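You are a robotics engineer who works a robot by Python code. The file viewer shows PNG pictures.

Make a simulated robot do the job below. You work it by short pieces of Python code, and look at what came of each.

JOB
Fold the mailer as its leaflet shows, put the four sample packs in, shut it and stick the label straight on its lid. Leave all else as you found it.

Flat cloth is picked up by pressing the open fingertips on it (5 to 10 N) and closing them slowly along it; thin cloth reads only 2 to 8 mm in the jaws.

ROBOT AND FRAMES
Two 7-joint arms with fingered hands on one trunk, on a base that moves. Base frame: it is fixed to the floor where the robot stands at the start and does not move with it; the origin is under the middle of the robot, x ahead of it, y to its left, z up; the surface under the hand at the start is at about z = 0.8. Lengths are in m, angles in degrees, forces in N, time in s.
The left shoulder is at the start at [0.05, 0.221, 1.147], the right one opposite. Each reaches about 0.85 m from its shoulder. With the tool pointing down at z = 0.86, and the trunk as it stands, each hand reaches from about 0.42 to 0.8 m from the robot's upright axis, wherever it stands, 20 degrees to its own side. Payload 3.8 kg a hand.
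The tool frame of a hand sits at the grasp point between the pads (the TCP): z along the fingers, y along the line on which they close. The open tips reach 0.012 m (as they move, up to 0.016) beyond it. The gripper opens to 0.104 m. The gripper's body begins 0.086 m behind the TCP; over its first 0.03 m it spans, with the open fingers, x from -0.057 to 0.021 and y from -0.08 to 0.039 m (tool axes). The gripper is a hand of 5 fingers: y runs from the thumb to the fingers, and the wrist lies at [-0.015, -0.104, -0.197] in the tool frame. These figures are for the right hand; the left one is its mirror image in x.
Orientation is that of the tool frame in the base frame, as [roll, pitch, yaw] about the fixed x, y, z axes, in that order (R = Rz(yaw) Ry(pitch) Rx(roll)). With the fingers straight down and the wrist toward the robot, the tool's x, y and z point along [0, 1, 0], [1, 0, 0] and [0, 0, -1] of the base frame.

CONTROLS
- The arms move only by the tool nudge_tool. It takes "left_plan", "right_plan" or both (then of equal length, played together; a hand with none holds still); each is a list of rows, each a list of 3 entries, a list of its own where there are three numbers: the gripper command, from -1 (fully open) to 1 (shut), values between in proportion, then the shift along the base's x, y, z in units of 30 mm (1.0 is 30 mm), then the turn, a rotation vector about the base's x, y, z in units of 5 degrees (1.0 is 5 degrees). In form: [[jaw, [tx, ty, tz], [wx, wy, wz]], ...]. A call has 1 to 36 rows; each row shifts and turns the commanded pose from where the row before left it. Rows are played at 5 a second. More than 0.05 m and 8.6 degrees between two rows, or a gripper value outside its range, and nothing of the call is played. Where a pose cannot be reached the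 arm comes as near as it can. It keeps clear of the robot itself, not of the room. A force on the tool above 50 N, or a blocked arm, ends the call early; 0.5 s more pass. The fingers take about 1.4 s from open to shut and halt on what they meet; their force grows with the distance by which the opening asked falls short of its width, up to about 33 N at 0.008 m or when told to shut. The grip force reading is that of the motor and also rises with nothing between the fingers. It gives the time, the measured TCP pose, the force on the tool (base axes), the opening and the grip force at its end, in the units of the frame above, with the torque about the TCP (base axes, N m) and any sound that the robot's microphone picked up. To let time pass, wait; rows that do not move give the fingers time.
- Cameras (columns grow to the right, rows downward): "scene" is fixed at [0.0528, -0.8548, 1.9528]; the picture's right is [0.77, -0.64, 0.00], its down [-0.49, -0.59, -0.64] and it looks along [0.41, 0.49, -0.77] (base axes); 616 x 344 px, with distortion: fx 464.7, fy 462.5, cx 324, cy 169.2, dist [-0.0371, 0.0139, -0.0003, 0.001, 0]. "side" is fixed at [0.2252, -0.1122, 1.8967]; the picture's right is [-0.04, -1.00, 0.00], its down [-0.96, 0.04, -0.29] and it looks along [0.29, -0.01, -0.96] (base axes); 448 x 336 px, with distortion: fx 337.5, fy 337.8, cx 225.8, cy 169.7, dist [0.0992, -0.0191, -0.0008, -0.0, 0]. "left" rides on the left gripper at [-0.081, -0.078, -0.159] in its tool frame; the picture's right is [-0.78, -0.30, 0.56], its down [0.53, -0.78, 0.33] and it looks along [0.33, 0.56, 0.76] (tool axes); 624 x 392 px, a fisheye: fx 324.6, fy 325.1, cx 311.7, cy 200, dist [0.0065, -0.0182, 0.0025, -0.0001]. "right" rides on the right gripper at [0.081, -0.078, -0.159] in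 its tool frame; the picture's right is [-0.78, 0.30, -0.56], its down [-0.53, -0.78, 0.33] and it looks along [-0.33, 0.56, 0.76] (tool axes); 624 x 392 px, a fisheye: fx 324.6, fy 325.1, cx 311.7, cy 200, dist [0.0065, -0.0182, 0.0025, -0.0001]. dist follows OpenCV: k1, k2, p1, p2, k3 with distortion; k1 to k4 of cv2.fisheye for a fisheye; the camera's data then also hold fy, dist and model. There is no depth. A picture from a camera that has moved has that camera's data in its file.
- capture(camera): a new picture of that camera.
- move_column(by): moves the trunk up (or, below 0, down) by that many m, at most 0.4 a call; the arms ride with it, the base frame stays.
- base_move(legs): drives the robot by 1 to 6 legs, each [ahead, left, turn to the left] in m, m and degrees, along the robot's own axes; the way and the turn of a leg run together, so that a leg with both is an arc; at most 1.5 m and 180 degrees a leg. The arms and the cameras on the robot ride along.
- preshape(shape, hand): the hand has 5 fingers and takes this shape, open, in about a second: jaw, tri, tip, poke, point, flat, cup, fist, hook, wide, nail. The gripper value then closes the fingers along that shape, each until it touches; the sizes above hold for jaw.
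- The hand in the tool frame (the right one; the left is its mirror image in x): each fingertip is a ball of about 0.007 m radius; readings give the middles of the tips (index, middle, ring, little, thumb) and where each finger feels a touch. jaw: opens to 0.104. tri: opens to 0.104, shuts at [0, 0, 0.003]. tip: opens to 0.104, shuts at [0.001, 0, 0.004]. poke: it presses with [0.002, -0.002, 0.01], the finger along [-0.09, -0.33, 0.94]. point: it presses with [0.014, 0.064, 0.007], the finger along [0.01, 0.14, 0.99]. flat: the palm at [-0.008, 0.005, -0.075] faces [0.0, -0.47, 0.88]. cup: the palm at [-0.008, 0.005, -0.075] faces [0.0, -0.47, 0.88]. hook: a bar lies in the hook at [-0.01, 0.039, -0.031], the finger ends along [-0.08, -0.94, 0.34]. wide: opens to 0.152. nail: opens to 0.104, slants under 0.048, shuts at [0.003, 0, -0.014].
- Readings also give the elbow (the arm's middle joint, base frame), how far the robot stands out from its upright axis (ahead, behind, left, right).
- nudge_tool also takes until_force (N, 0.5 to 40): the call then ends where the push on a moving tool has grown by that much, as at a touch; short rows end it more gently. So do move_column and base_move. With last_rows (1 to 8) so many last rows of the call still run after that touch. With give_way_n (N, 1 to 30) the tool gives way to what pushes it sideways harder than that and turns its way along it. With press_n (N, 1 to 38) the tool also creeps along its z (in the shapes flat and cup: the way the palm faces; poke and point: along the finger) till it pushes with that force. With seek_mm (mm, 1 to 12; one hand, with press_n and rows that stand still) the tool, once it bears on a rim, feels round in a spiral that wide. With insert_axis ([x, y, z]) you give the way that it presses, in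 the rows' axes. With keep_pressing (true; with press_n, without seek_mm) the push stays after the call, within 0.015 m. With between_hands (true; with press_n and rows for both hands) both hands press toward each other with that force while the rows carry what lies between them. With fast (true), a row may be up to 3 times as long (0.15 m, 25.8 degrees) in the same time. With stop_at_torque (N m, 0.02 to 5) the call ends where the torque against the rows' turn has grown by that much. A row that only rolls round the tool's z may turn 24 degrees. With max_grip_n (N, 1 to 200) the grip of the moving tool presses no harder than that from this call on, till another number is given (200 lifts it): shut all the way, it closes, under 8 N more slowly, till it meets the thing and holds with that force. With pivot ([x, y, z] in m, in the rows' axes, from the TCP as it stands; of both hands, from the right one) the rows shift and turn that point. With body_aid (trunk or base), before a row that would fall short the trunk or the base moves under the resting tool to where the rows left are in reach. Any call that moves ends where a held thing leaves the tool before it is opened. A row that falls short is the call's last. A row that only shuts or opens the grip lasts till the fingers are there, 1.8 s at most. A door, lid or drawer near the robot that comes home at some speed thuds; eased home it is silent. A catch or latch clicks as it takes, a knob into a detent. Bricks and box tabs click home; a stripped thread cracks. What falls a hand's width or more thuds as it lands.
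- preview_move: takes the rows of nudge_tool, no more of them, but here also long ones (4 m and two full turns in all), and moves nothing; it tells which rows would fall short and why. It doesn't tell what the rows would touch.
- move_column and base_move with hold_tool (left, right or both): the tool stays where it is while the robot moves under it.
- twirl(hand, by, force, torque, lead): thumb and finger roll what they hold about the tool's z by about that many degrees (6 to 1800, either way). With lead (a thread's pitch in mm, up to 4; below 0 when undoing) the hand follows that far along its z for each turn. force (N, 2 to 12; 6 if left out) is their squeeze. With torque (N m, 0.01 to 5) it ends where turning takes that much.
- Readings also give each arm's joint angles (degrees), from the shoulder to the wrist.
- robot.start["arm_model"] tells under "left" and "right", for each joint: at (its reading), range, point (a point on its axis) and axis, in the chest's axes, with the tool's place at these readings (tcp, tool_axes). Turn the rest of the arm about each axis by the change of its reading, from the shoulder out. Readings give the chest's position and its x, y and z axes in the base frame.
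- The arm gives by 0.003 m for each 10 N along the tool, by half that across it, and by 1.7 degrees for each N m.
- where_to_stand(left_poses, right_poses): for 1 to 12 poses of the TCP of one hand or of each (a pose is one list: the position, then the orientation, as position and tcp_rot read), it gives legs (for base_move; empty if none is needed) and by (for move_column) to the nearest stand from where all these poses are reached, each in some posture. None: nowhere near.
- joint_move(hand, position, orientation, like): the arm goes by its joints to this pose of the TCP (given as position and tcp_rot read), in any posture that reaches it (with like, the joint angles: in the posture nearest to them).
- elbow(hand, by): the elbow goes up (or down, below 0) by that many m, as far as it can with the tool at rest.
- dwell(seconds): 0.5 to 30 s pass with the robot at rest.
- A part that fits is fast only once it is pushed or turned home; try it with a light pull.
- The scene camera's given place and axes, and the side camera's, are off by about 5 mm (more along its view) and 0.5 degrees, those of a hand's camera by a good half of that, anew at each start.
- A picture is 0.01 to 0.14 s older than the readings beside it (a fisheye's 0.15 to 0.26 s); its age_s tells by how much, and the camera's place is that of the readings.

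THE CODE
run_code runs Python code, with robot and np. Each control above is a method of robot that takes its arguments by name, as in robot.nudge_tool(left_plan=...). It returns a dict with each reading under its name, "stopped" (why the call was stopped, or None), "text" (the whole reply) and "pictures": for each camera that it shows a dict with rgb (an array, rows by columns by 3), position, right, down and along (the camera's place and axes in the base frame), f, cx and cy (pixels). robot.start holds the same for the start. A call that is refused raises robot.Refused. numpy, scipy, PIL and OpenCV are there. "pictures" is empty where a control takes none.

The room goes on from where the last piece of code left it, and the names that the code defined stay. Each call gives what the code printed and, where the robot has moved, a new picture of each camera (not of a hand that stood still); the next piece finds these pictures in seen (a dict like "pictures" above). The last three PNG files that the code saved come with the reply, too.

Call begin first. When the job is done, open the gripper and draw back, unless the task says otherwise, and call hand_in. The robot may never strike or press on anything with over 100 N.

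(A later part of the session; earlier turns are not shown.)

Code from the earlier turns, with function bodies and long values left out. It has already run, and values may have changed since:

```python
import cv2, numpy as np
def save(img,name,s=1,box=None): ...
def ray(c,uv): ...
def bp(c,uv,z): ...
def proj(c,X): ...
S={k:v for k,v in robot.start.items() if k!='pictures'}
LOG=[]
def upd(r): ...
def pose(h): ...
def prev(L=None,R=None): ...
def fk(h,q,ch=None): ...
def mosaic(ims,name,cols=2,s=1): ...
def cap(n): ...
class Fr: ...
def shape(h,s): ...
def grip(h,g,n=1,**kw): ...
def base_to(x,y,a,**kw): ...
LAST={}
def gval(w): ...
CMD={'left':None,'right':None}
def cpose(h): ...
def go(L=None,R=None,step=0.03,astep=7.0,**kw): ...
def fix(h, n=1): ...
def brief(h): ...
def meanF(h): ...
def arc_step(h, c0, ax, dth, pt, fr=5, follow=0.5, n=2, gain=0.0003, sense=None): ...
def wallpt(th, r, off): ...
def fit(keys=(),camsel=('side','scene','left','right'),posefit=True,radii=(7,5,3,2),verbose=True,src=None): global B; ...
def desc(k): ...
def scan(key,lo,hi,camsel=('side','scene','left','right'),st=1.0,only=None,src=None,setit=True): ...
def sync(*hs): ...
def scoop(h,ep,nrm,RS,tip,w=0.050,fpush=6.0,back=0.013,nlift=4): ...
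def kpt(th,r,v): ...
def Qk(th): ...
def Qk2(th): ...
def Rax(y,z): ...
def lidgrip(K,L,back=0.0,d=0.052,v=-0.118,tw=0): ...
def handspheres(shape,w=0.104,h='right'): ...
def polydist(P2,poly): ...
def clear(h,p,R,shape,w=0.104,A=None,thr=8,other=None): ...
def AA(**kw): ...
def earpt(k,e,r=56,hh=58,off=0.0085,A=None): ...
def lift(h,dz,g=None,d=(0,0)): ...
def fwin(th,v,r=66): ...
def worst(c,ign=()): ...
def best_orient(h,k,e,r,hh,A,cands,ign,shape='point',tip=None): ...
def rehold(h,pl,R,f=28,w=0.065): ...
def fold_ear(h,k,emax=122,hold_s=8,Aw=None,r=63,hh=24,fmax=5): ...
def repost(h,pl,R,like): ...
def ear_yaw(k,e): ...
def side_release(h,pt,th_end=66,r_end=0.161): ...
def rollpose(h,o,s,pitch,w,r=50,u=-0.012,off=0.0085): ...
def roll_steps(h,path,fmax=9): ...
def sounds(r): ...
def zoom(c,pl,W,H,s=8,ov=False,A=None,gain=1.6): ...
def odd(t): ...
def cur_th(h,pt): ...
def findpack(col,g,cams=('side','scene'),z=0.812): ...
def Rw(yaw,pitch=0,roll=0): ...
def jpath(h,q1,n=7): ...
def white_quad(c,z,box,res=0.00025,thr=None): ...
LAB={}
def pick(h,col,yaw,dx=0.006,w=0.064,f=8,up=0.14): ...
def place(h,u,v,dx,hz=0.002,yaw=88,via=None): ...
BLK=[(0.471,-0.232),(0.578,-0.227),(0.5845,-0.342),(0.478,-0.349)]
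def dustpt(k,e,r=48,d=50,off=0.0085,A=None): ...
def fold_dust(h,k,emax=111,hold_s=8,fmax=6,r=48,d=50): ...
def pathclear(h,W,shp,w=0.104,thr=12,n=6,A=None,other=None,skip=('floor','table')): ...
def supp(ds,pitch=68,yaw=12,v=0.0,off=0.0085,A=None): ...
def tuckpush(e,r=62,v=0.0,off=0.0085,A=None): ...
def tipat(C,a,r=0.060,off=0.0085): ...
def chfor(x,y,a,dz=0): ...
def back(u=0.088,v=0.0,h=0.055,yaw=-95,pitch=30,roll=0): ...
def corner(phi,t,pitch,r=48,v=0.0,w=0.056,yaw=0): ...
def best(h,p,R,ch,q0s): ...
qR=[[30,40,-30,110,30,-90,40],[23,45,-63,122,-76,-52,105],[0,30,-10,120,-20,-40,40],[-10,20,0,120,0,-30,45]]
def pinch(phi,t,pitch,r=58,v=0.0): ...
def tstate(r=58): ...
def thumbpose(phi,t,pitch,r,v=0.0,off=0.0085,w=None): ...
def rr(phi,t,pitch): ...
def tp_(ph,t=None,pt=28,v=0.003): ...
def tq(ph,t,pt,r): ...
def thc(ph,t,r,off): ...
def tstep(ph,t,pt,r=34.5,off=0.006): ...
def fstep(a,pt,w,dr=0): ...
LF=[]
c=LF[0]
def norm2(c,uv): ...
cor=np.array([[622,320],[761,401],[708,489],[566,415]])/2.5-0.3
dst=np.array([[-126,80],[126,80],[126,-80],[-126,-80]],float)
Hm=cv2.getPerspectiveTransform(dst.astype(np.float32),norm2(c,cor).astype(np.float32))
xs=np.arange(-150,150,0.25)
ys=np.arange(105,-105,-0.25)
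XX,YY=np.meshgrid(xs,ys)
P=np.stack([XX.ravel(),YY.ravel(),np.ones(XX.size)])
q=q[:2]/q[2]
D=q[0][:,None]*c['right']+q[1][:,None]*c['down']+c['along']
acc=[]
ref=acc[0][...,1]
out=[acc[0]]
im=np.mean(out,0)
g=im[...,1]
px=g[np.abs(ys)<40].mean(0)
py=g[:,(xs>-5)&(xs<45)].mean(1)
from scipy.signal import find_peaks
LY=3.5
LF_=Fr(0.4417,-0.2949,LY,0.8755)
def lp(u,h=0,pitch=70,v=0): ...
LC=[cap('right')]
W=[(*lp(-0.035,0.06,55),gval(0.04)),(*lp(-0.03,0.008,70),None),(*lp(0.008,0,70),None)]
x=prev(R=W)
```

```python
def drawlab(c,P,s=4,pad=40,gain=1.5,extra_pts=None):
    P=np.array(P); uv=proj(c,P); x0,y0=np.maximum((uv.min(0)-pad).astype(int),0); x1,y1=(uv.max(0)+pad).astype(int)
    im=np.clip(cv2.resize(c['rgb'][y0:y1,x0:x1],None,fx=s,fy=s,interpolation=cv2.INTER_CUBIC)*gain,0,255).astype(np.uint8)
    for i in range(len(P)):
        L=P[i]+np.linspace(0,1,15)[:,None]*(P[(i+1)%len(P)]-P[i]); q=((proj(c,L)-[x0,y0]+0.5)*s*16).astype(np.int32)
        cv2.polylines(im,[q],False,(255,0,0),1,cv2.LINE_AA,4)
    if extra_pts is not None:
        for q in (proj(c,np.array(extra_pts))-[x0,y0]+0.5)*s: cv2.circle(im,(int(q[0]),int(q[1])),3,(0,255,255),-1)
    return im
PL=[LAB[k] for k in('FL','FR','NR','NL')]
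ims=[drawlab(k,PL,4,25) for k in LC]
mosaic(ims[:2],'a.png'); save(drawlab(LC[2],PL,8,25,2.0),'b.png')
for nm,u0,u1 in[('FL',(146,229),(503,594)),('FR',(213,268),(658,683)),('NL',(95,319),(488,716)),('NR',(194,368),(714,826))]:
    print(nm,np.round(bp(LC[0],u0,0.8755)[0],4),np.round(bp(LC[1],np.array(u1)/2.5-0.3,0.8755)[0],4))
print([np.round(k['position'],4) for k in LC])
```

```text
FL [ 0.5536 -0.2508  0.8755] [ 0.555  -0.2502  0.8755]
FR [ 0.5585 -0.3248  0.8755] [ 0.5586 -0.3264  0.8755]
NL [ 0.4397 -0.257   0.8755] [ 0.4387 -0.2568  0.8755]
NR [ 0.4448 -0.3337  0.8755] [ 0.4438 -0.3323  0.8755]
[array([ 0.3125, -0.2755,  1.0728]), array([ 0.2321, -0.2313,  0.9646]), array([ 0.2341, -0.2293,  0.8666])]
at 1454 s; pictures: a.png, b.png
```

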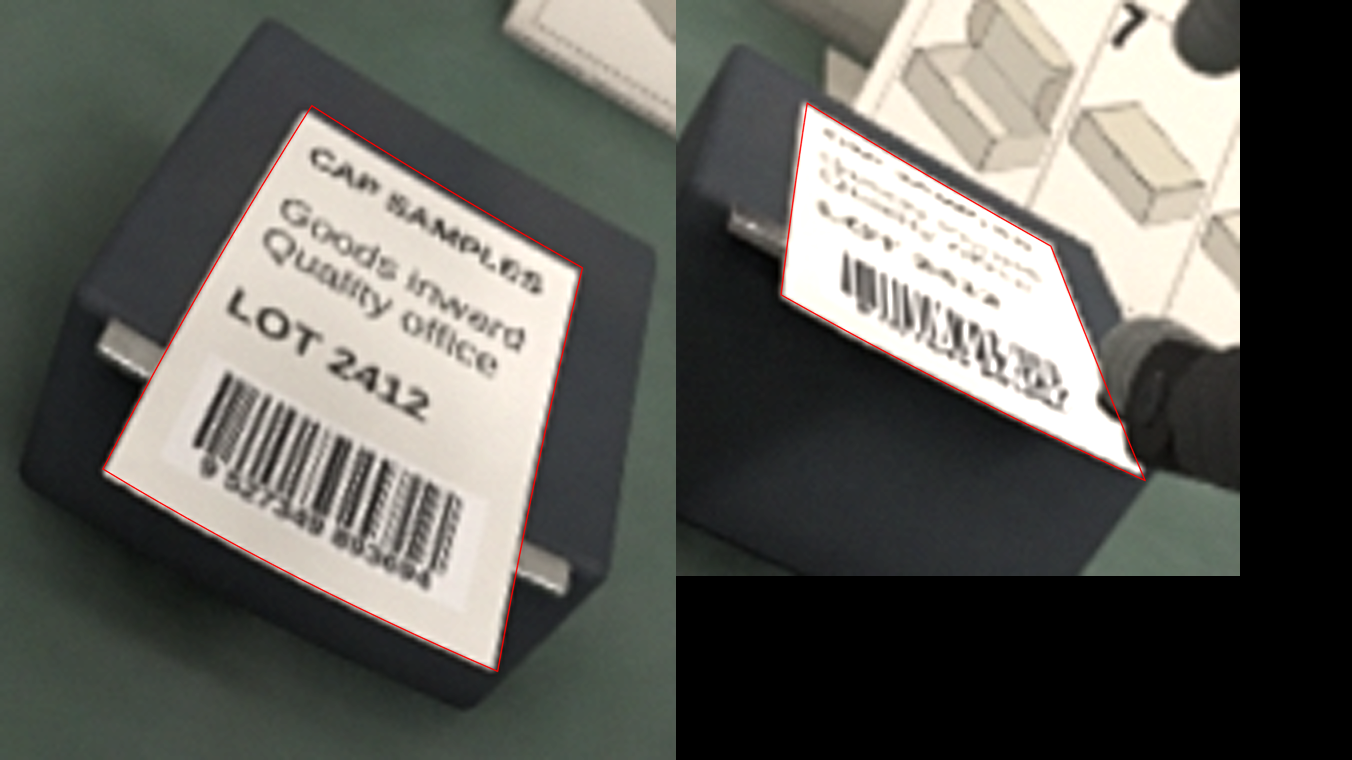

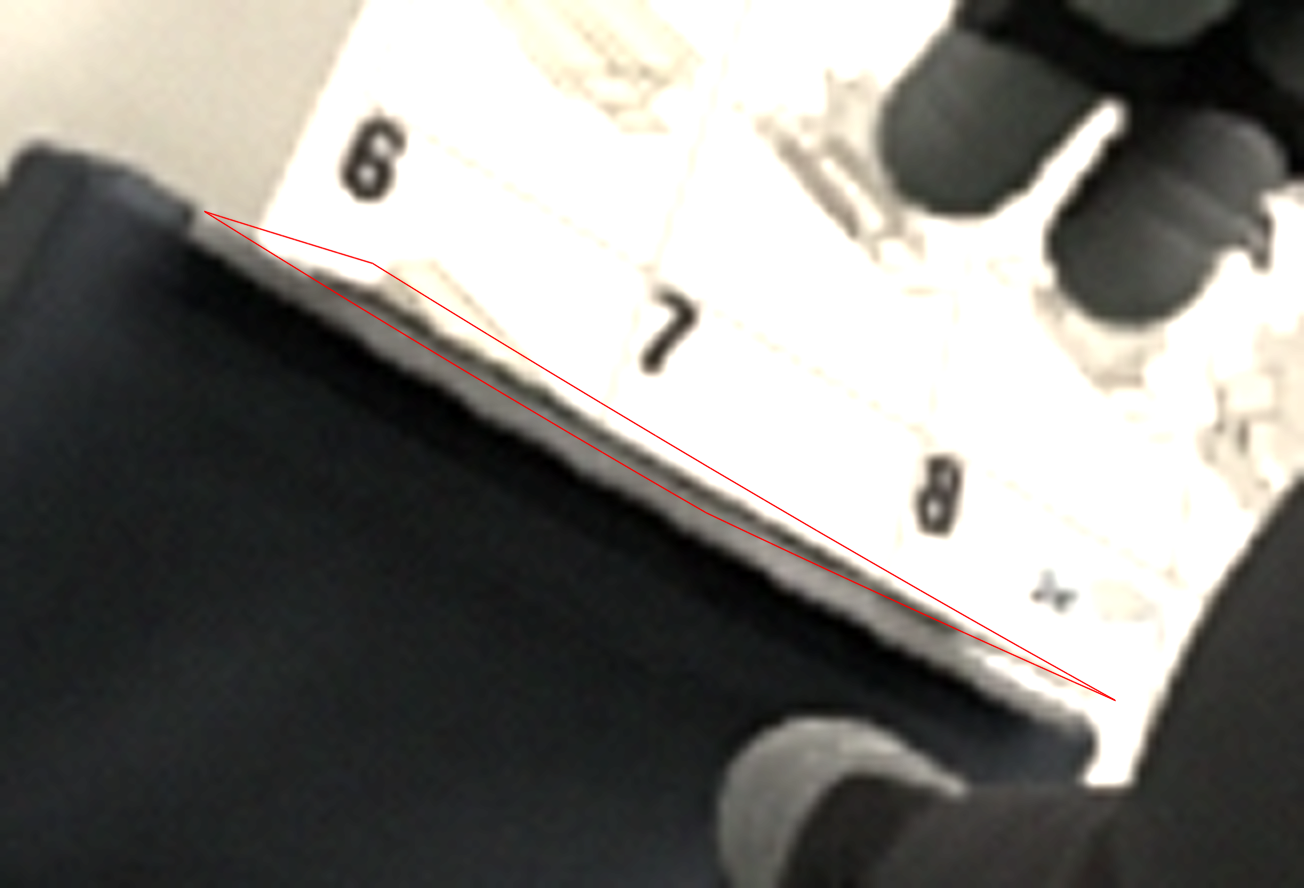

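```python
LF_=Fr(0.4417,-0.2949,3.5,0.875)
def lq(u,h=0,pitch=75,v=0):
    Q=Rw(LF_.a,pitch); return LF_.w([u,v,h])-Q.apply([0,0,0.003]),Q
go(R=[(*lq(-0.02),gval(0.024)),(*lq(0.0),None)],step=0.006,quiet=True); fix('right')
go(R=[(*lq(0.0105),None)],step=0.004,until_force=2); fix('right')
p,Q=pose('right'); print(np.round(LF_.l(p+Q.apply(np.array(S['right_fingertips'])))*1000,1))
upd(robot.dwell(seconds=0.5))
for n in ('side','scene','left','right'): LAST[n]=cap(n)
T_=p+Q.apply(np.array(S['right_fingertips']))
mosaic([drawlab(LAST['side'],PL,8,20,1.3,T_),drawlab(LAST['scene'],PL,8,20,1.3,T_)],'a.png'); save(drawlab(LAST['right'],PL,6,45,1.6,T_),'b.png')
```

```text
R loc=[ -47.  -480.2   75.9] ypr=[ 5.  75.   0.4] F=[0.3 0.2 0.3] T=[-0.02, -0.02, -0.01] open=0.0239 gf=0.2 q=[-1 15  4 93  1 27 15]
     idx [ -39.3 -471.7   92.7] thb [ -48.7 -479.6   55.3] touch {}
  R loc=[ -37.5 -480.    75.8] ypr=[ 5.  75.   0.4] F=[0.8 0.  0.3] T=[0.01, 0.05, 0.02] open=0.0239 gf=0.1 q=[ 1 15  3 91  1 27 15]
     idx [ -29.8 -471.5   92.6] thb [ -39.2 -479.5   55.2] touch {}
  R loc=[ -37.  -479.7   76.5] ypr=[ 5.9 75.2 -1.2] F=[-0.4  0.3  0.4] T=[0.01, -0.01, 0.02] open=0.0239 gf=0.1 q=[ 1 14  4 91  1 27 14]
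     idx [ -29.2 -471.2   93.3] thb [ -38.6 -479.3   55.9] touch {}
[[ 16.9   7.7  18.3]
 [ 16.1  -9.2  19.2]
 [-47.3 -25.1   9.5]
 [-53.8 -35.2  10.8]
 [  6.9   0.5 -19.1]]
at 1459 s; pictures: scene, right, side, a.png, b.png
```

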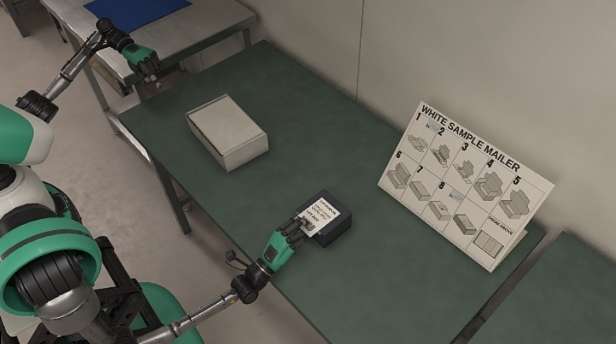

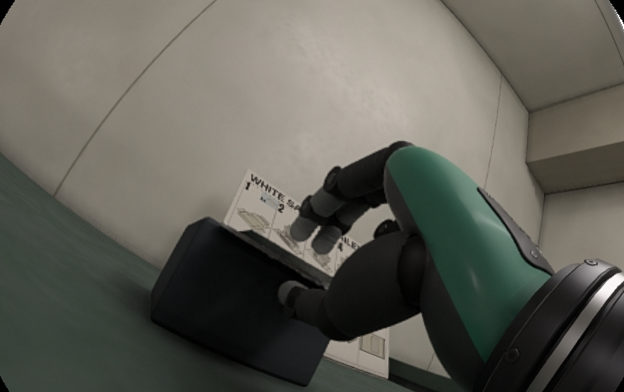

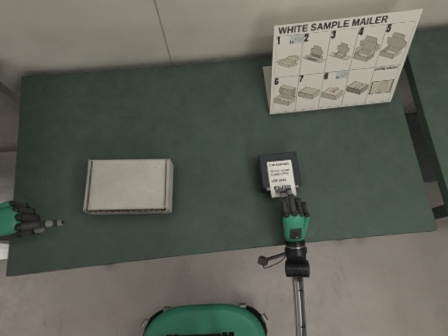

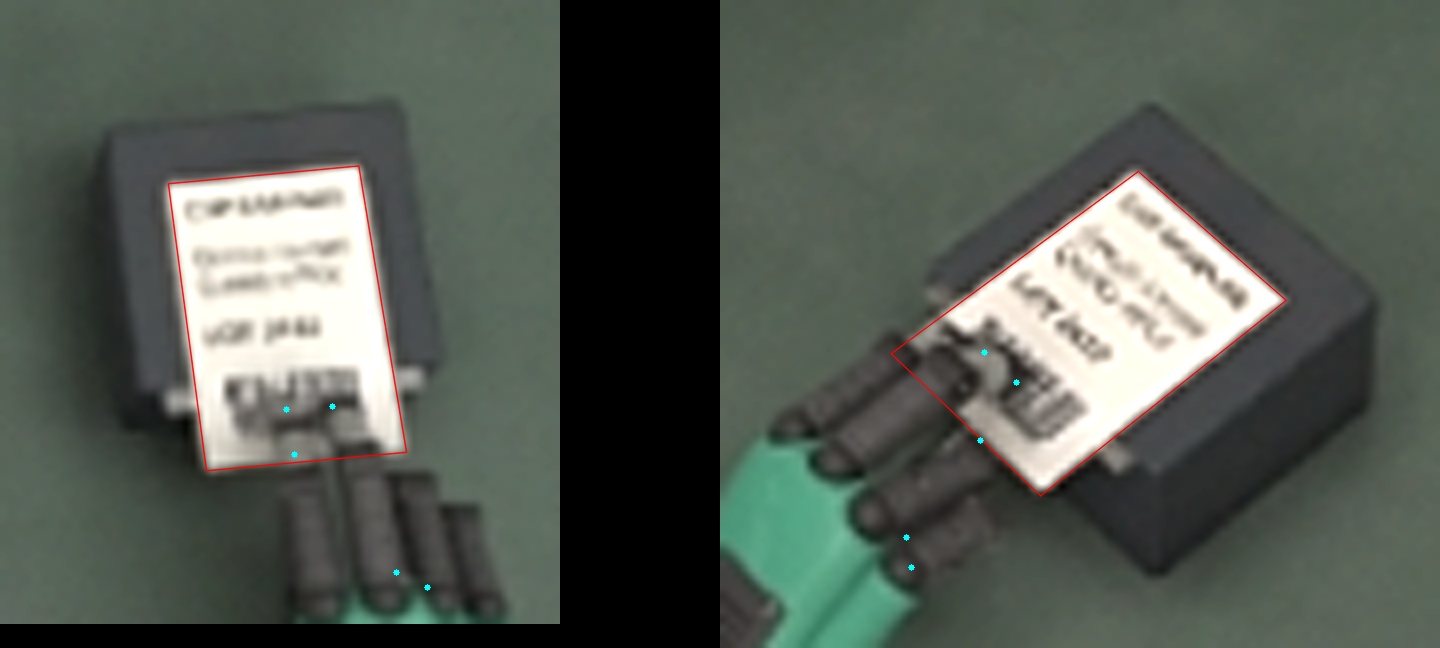

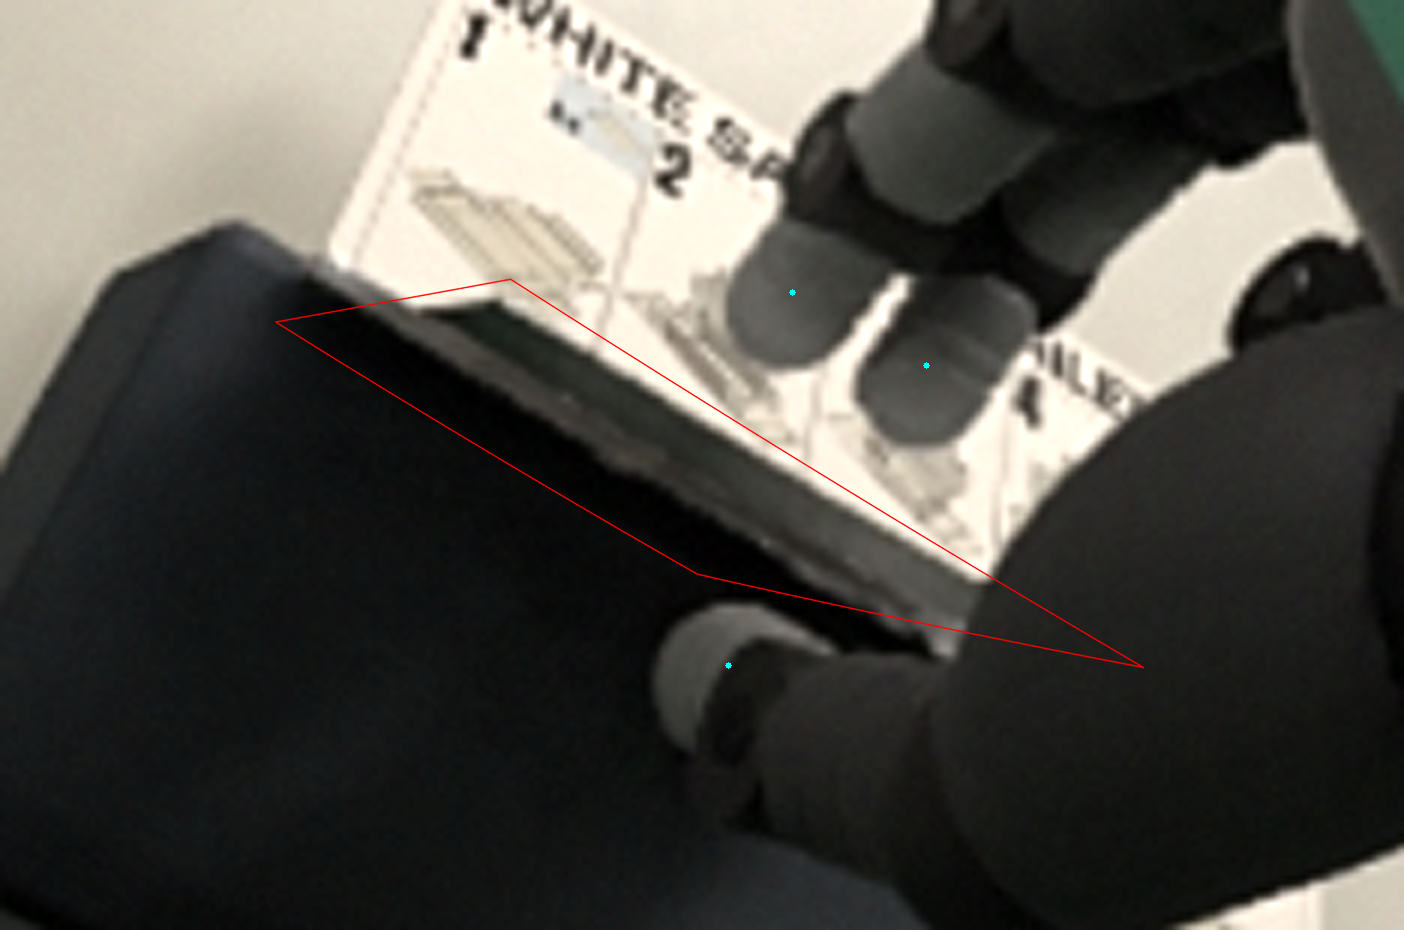

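```python
p,Q=cpose('right'); go(R=[(p+[-0.0007,0,-0.0012],None,None,1)],quiet=True)
grip('right',1,3,max_grip_n=5)
upd(robot.dwell(seconds=0.6)); brief('right')
p,Q=pose('right'); T_=p+Q.apply(np.array(S['right_fingertips'])); print(np.round(LF_.l(T_)*1000,1)); print(LOG[-1].get('right_touch'))
for n in ('side','scene','left','right'): LAST[n]=cap(n)
mosaic([drawlab(LAST['side'],PL,8,20,1.3,T_),drawlab(LAST['scene'],PL,8,20,1.3,T_)],'a.png'); save(drawlab(LAST['right'],PL,6,45,1.6,T_),'b.png')
```

```text
R loc=[ -38.7 -480.    75.3] ypr=[ 5.9 75.5 -1.2] F=[1.6 0.6 3.2] T=[0.01, -0.03, -0.01] open=0.0000 gf=5.3 q=[ 1 14  4 91  1 28 14]
     idx [ -34.3 -470.7   81.2] thb [ -39.1 -480.3   67.7] touch {'i': [-33, -470, 75], 'm': [-34, -488, 75], 'T': [-38, -481, 74]}
  R loc=[ -38.8 -479.9   75.2] ypr=[ 6.1 75.5 -1.2] F=[ 1.2 -0.4  2.7] T=[0.0, 0.0, 0.01] open=0.0000 gf=5.1 q=[ 1 14  4 91  1 28 14]
     idx [ -34.4 -470.6   81.1] thb [ -39.2 -480.2   67.6] touch {'i': [-34, -471, 75], 'm': [-33, -487, 74], 'T': [-38, -480, 74]}
[[ 11.8   8.7   6.1]
 [ 12.   -8.4   5.2]
 [-56.5 -24.8  10.6]
 [-61.9 -37.4  10.5]
 [  6.2  -0.4  -7.4]]
[[0.0089, 0.0011, 0.0055], [-0.0079, 0.0005, 0.005], None, None, [-0.0005, -0.0012, 0.001]]
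at 1462 s; pictures: scene, right, side, a.png, b.png
```

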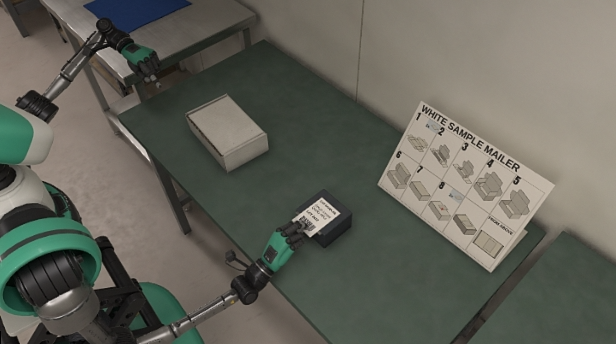

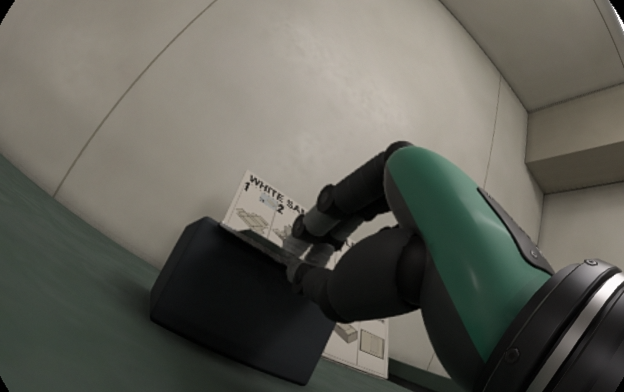

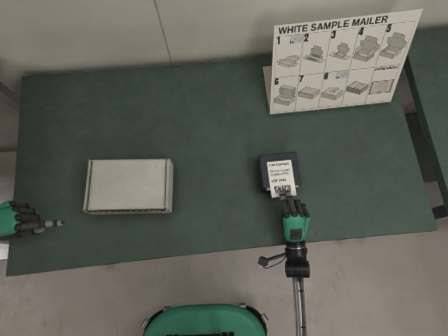

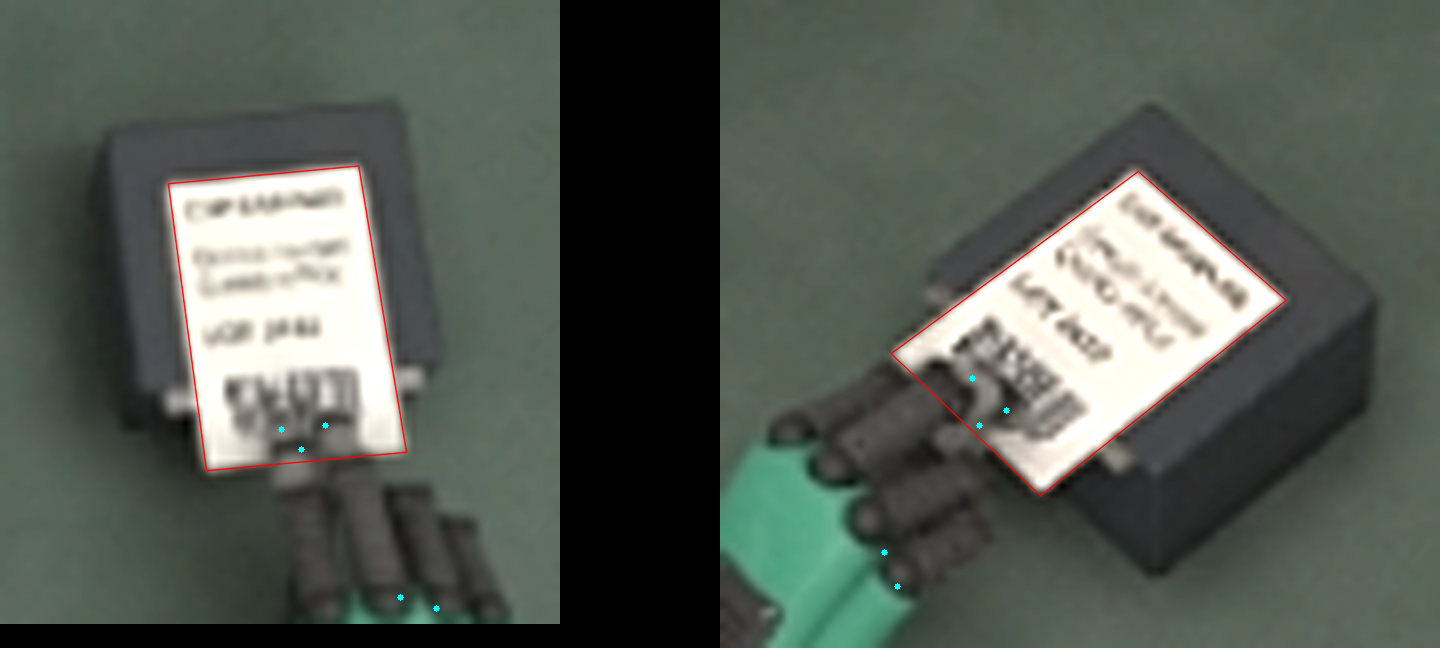

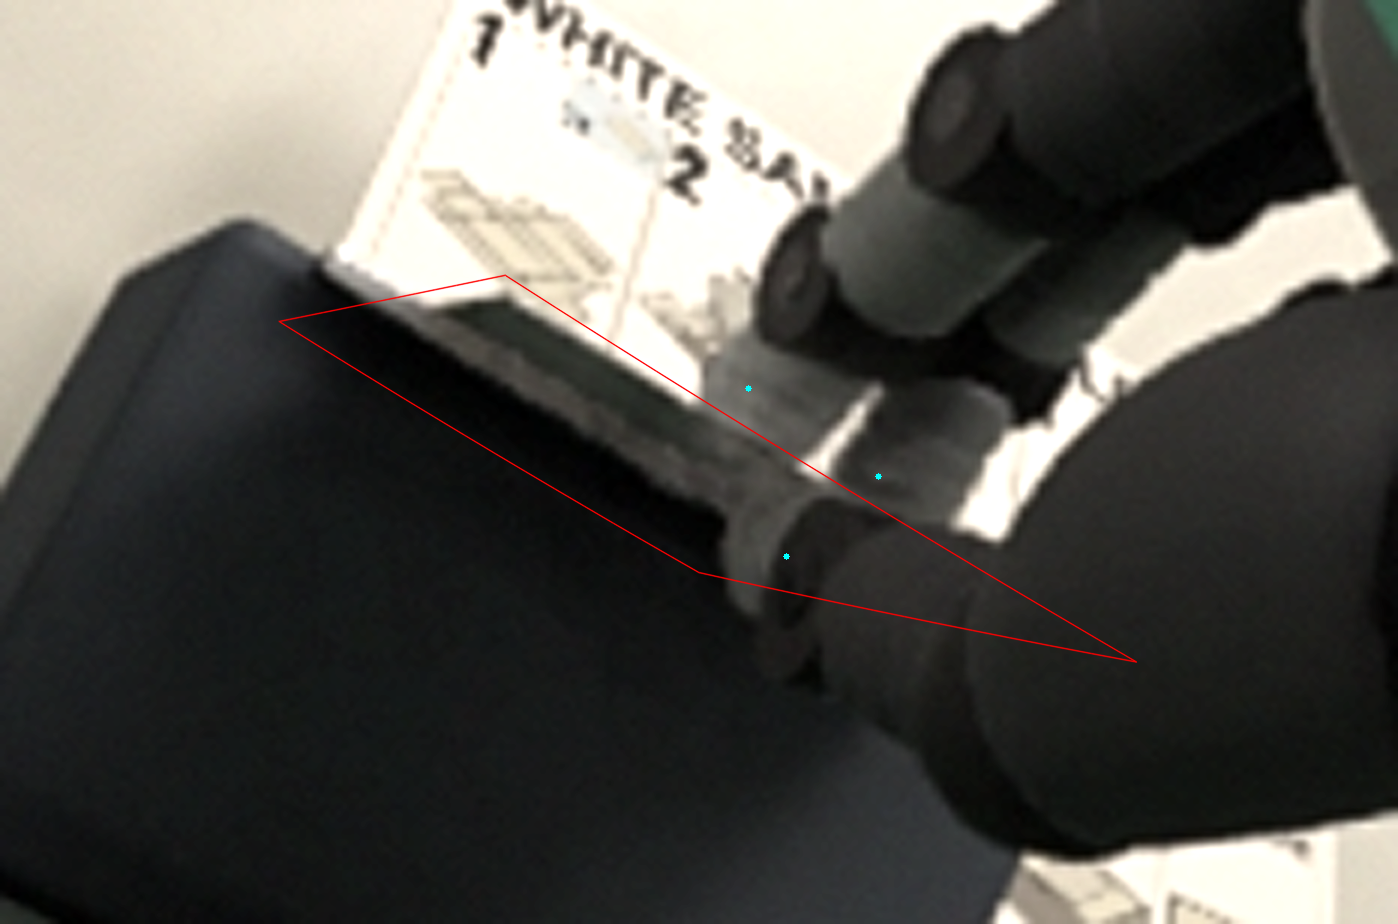

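```python
def st(d):
    p,Q=cpose('right'); r=go(R=[(p+LF_.R.apply(d),None,None,1)],quiet=True); F=meanF('right'); p,Q=pose('right')
    print(np.round(LF_.l(p)*1000,1),np.round(F,1),S['right_gripper_force'],r['stopped'],r.get('heard'),[None if t is None else np.round(np.array(t)*1000).astype(int).tolist() for t in (LOG[-1].get('right_touch') or [])]); return F
st([0,0,0.001])
for i in range(4):
    F=st([-0.001,0,0.0005])
    if np.linalg.norm(F)>5: break
p,Q=pose('right'); T_=p+Q.apply(np.array(S['right_fingertips']))
for n in ('side','scene','left','right'): LAST[n]=cap(n)
mosaic([drawlab(LAST['side'],PL,8,20,1.3,T_),drawlab(LAST['scene'],PL,8,20,1.3,T_)],'a.png'); save(drawlab(LAST['right'],PL,6,45,1.6,T_),'b.png')
```

```text
[6.6 0.2 0.4] [ 2.3 -0.7  2.3] 5.2 None None [[9, 1, 6], [-8, 1, 5], None, None, [0, 0, 1]]
[6.3 0.1 0.4] [ 3.1 -0.9  2.3] 5.7 None None [[9, 1, 6], [-8, 1, 5], None, None, [0, -1, 1]]
[6.3 0.2 0.5] [ 3.  -0.5  2.5] 5.7 None None [[8, 1, 7], [-9, 1, 5], None, None, [0, -1, 0]]
[5.1 1.  1. ] [ 4.  -0.8  1.3] 5.0 None None [[8, 1, 6], [-10, 1, 5], None, None, [1, -1, 1]]
[4.7 0.9 1.3] [ 4.  -0.4  1.8] 4.4 None None [[9, 1, 5], [-9, 1, 6], None, None, [0, -1, 1]]
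at 1466 s; pictures: scene, side, a.png, b.png
```

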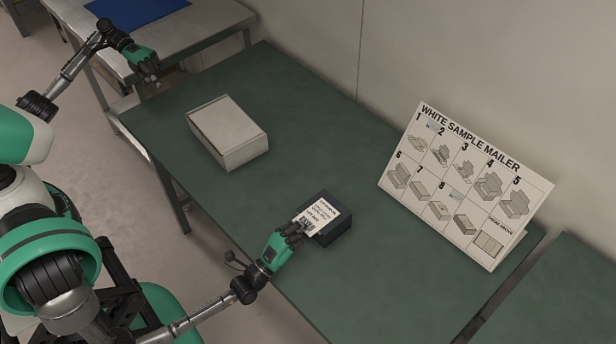

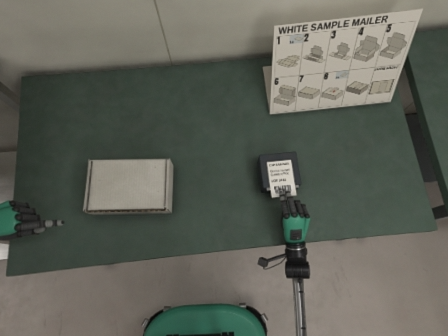

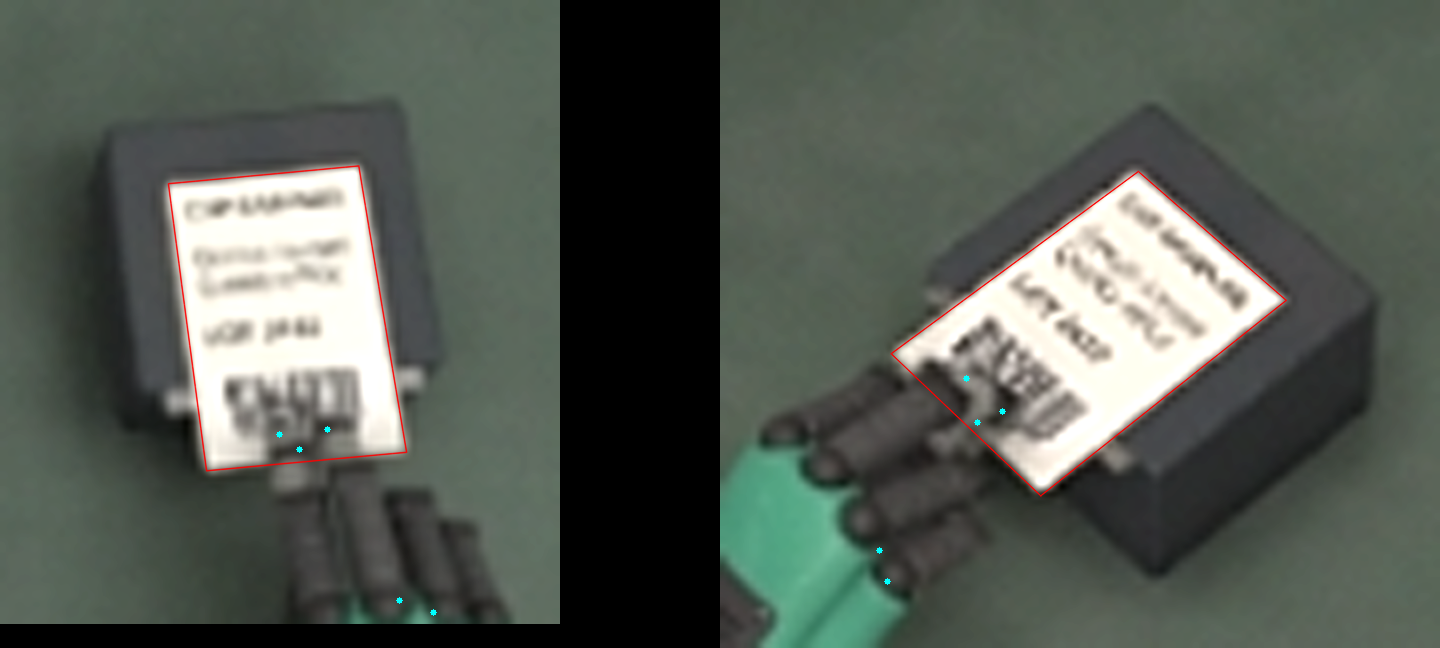

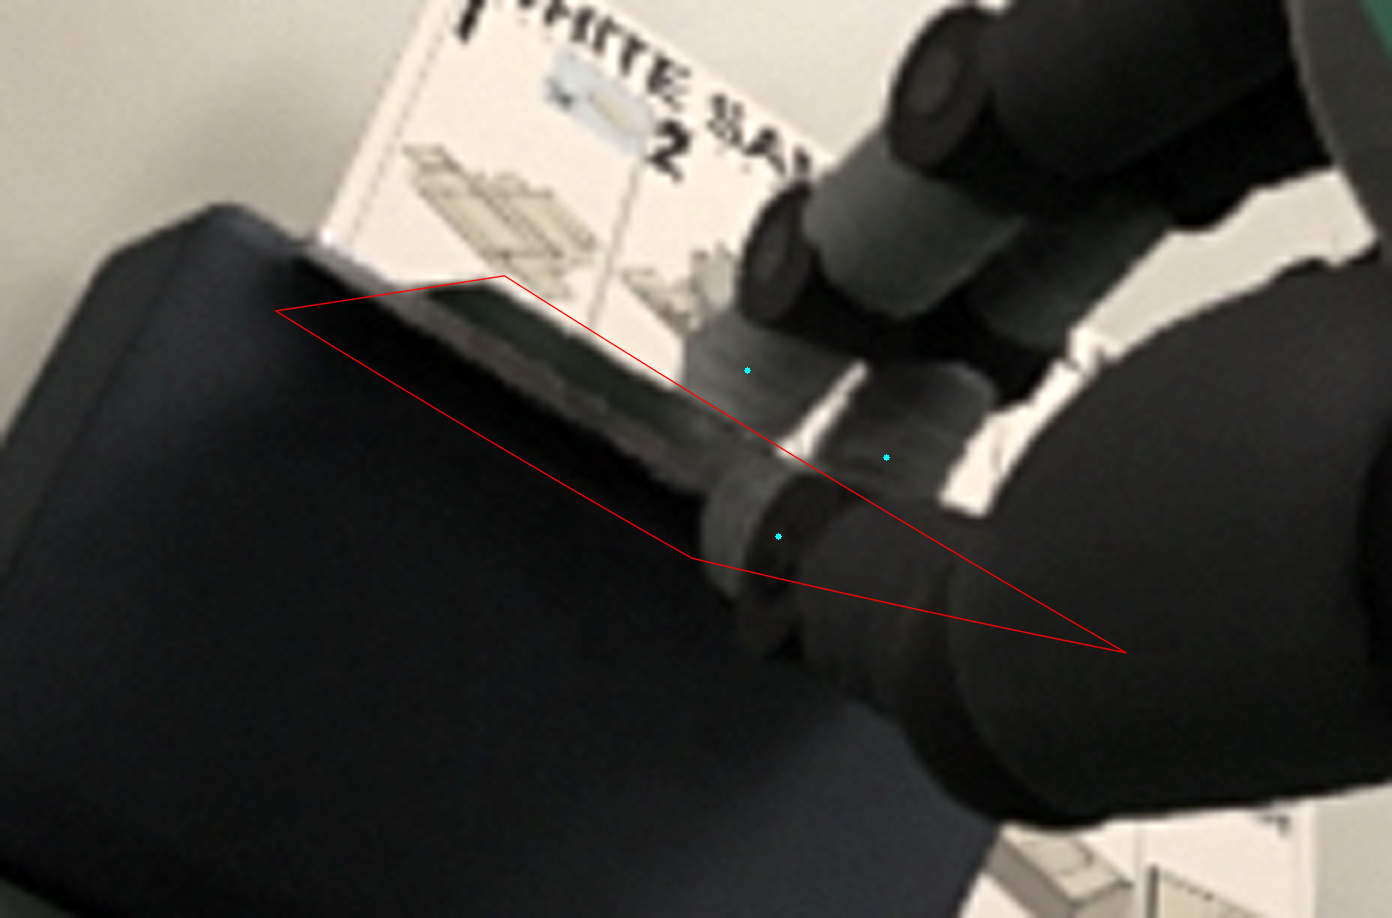

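```python
st([0.003,0,0.0005])
grip('right',1,2,max_grip_n=9,quiet=True)
for i in range(7):
    F=st([0,0,0.0015])
    if np.linalg.norm(F)>7: break
def labview():
    p,Q=pose('right'); T_=p+Q.apply(np.array(S['right_fingertips']))
    for n in ('side','scene','left','right'): LAST[n]=cap(n)
    mosaic([drawlab(LAST['side'],PL,8,20,1.3,T_),drawlab(LAST['scene'],PL,8,20,1.3,T_)],'a.png'); save(drawlab(LAST['right'],PL,6,45,1.6,T_),'b.png')
labview()
```

```text
[ 5.7 -0.6  2.9] [-0.  -0.   0.4] 5.1 None None [[9, 0, 5], [-8, 0, 6], None, None, [0, -2, 1]]
[4.2 0.4 3.8] [-0.   0.1  0.5] 8.7 None None [[9, 0, 5], [-8, 0, 6], None, None, [0, -1, 1]]
[4.5 0.4 5.3] [0.2 0.1 0.6] 9.0 None None [[10, 0, 5], [-8, 0, 5], None, None, [0, -2, 2]]
[5.3 0.8 5.8] [-0.1 -0.3  0.4] 9.4 None None [[8, 0, 5], [-8, 0, 5], None, None, [0, -1, 3]]
[ 5.8 -0.4  9. ] [-0.  -0.3  0.2] 9.5 None None [[10, 0, 5], [-8, -1, 5], None, None, [0, -2, 1]]
[ 6.2  1.1 10.2] [-0.2  0.3 -0. ] 9.1 None None [[9, 0, 5], [-8, 0, 5], None, None, [0, -1, 2]]
[ 6.9  0.8 13.1] [-0.5 -0.1  0. ] 9.4 None None [[10, 0, 5], [-8, 0, 5], None, None, [-1, -1, 2]]
[ 6.8  1.1 13.2] [-0.2  0.   0.2] 9.1 None None [[9, 0, 5], [-8, 0, 5], None, None, [0, -1, 2]]
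at 1475 s; pictures: scene, right, side, a.png, b.png
```

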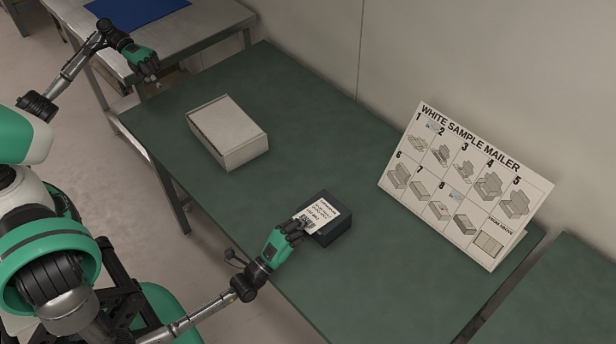

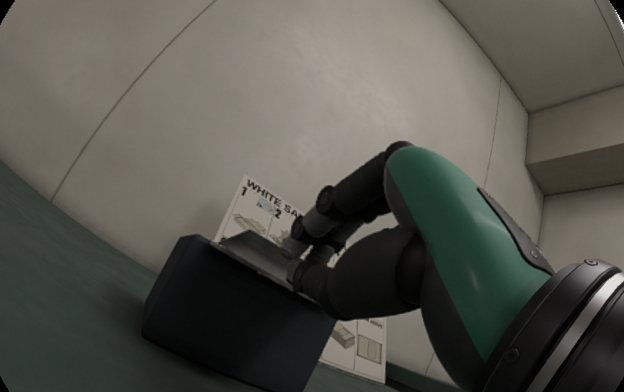

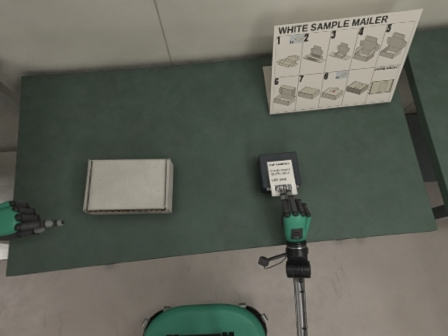

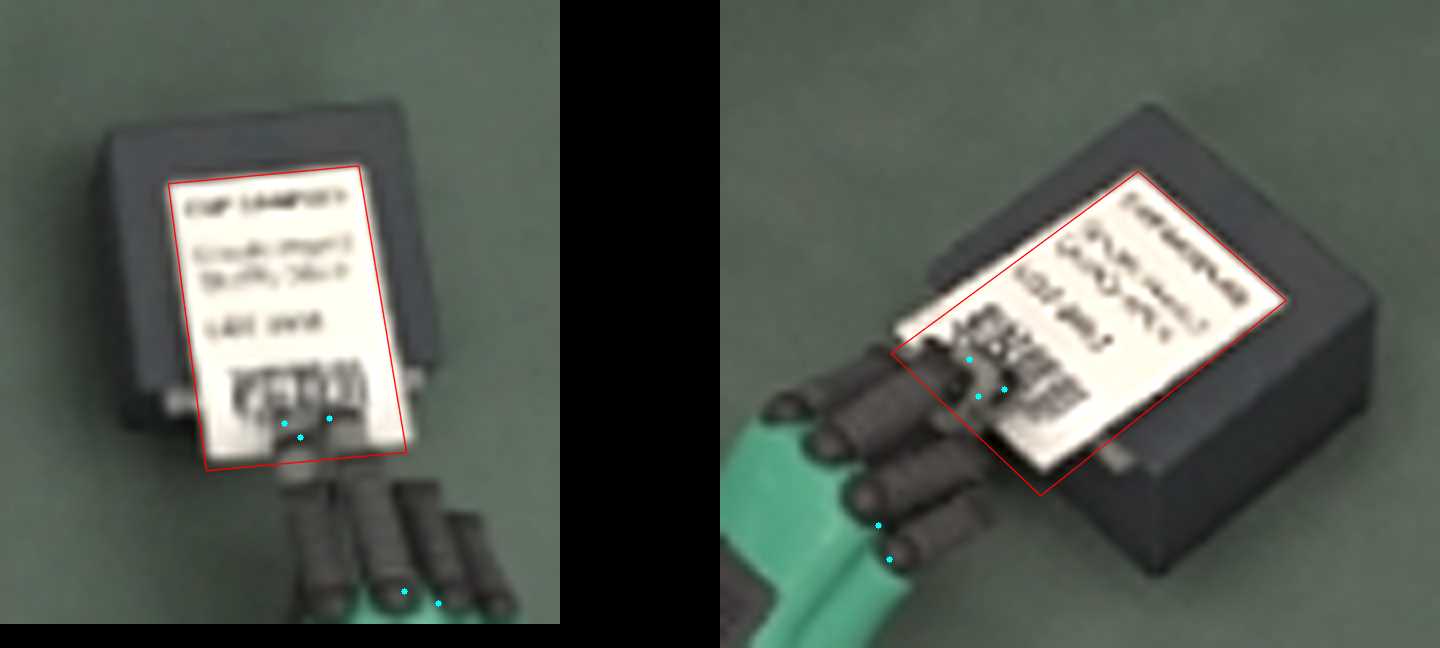

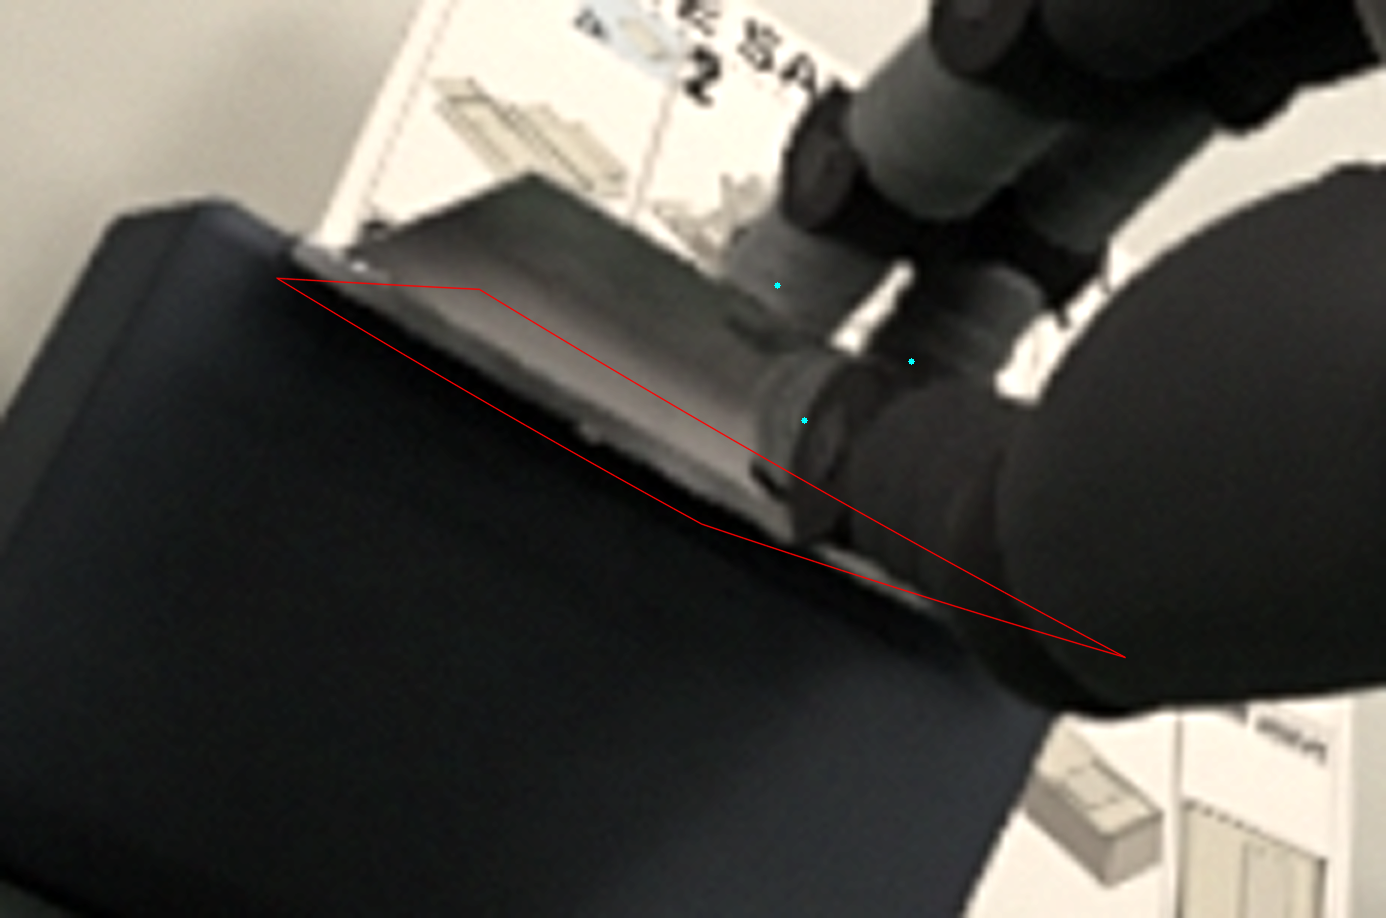

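```python
p,Q=cpose('right')
r=go(R=[(p+[0,0,0.06],None,None)],step=0.004,quiet=True); print(r['stopped'])
upd(robot.dwell(seconds=0.6)); brief('right'); print(LOG[-1].get('right_touch'))
for n in ('side','scene','left','right'): LAST[n]=cap(n)
def crop(c,P,W,H,s,gain=1.3):
    x,y=proj(c,np.array(P,float)[None])[0]; Hh,Ww=c['rgb'].shape[:2]; x0=int(np.clip(x-W/2,0,Ww-W)); y0=int(np.clip(y-H/2,0,Hh-H))
    print('crop',x0,y0,s); return np.clip(cv2.resize(c['rgb'][y0:y0+H,x0:x0+W],None,fx=s,fy=s,interpolation=cv2.INTER_CUBIC)*gain,0,255).astype(np.uint8)
p,Q=pose('right'); Pc=p+[0.05,0,-0.015]
mosaic([crop(LAST['side'],Pc,80,80,9),crop(LAST['scene'],Pc,80,80,9)],'a.png'); save(crop(LAST['right'],Pc,220,170,6),'b.png'); save(crop(LAST['left'],Pc,120,100,8),'c.png')
```

```text
None
  R loc=[ -40.  -478.6  150.5] ypr=[ 5.9 75.3 -1.2] F=[ 0.9 -0.4  0.7] T=[0.0, -0.03, -0.02] open=0.0000 gf=9.6 q=[  0  16   5 104   2  15  16]
     idx [ -36.  -469.9  154.5] thb [ -39.6 -478.1  144.5] touch {'i': [-37, -469, 149], 'm': [-36, -487, 149], 'T': [-38, -478, 149]}
[[0.0088, 0.0, 0.0043], [-0.009, -0.0005, 0.0039], None, None, [0.0, -0.0006, 0.0022]]
crop 244 133 9
crop 275 164 9
crop 155 187 6
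crop 281 42 8
at 1479 s; pictures: scene, right, side, a.png, b.png, c.png
```

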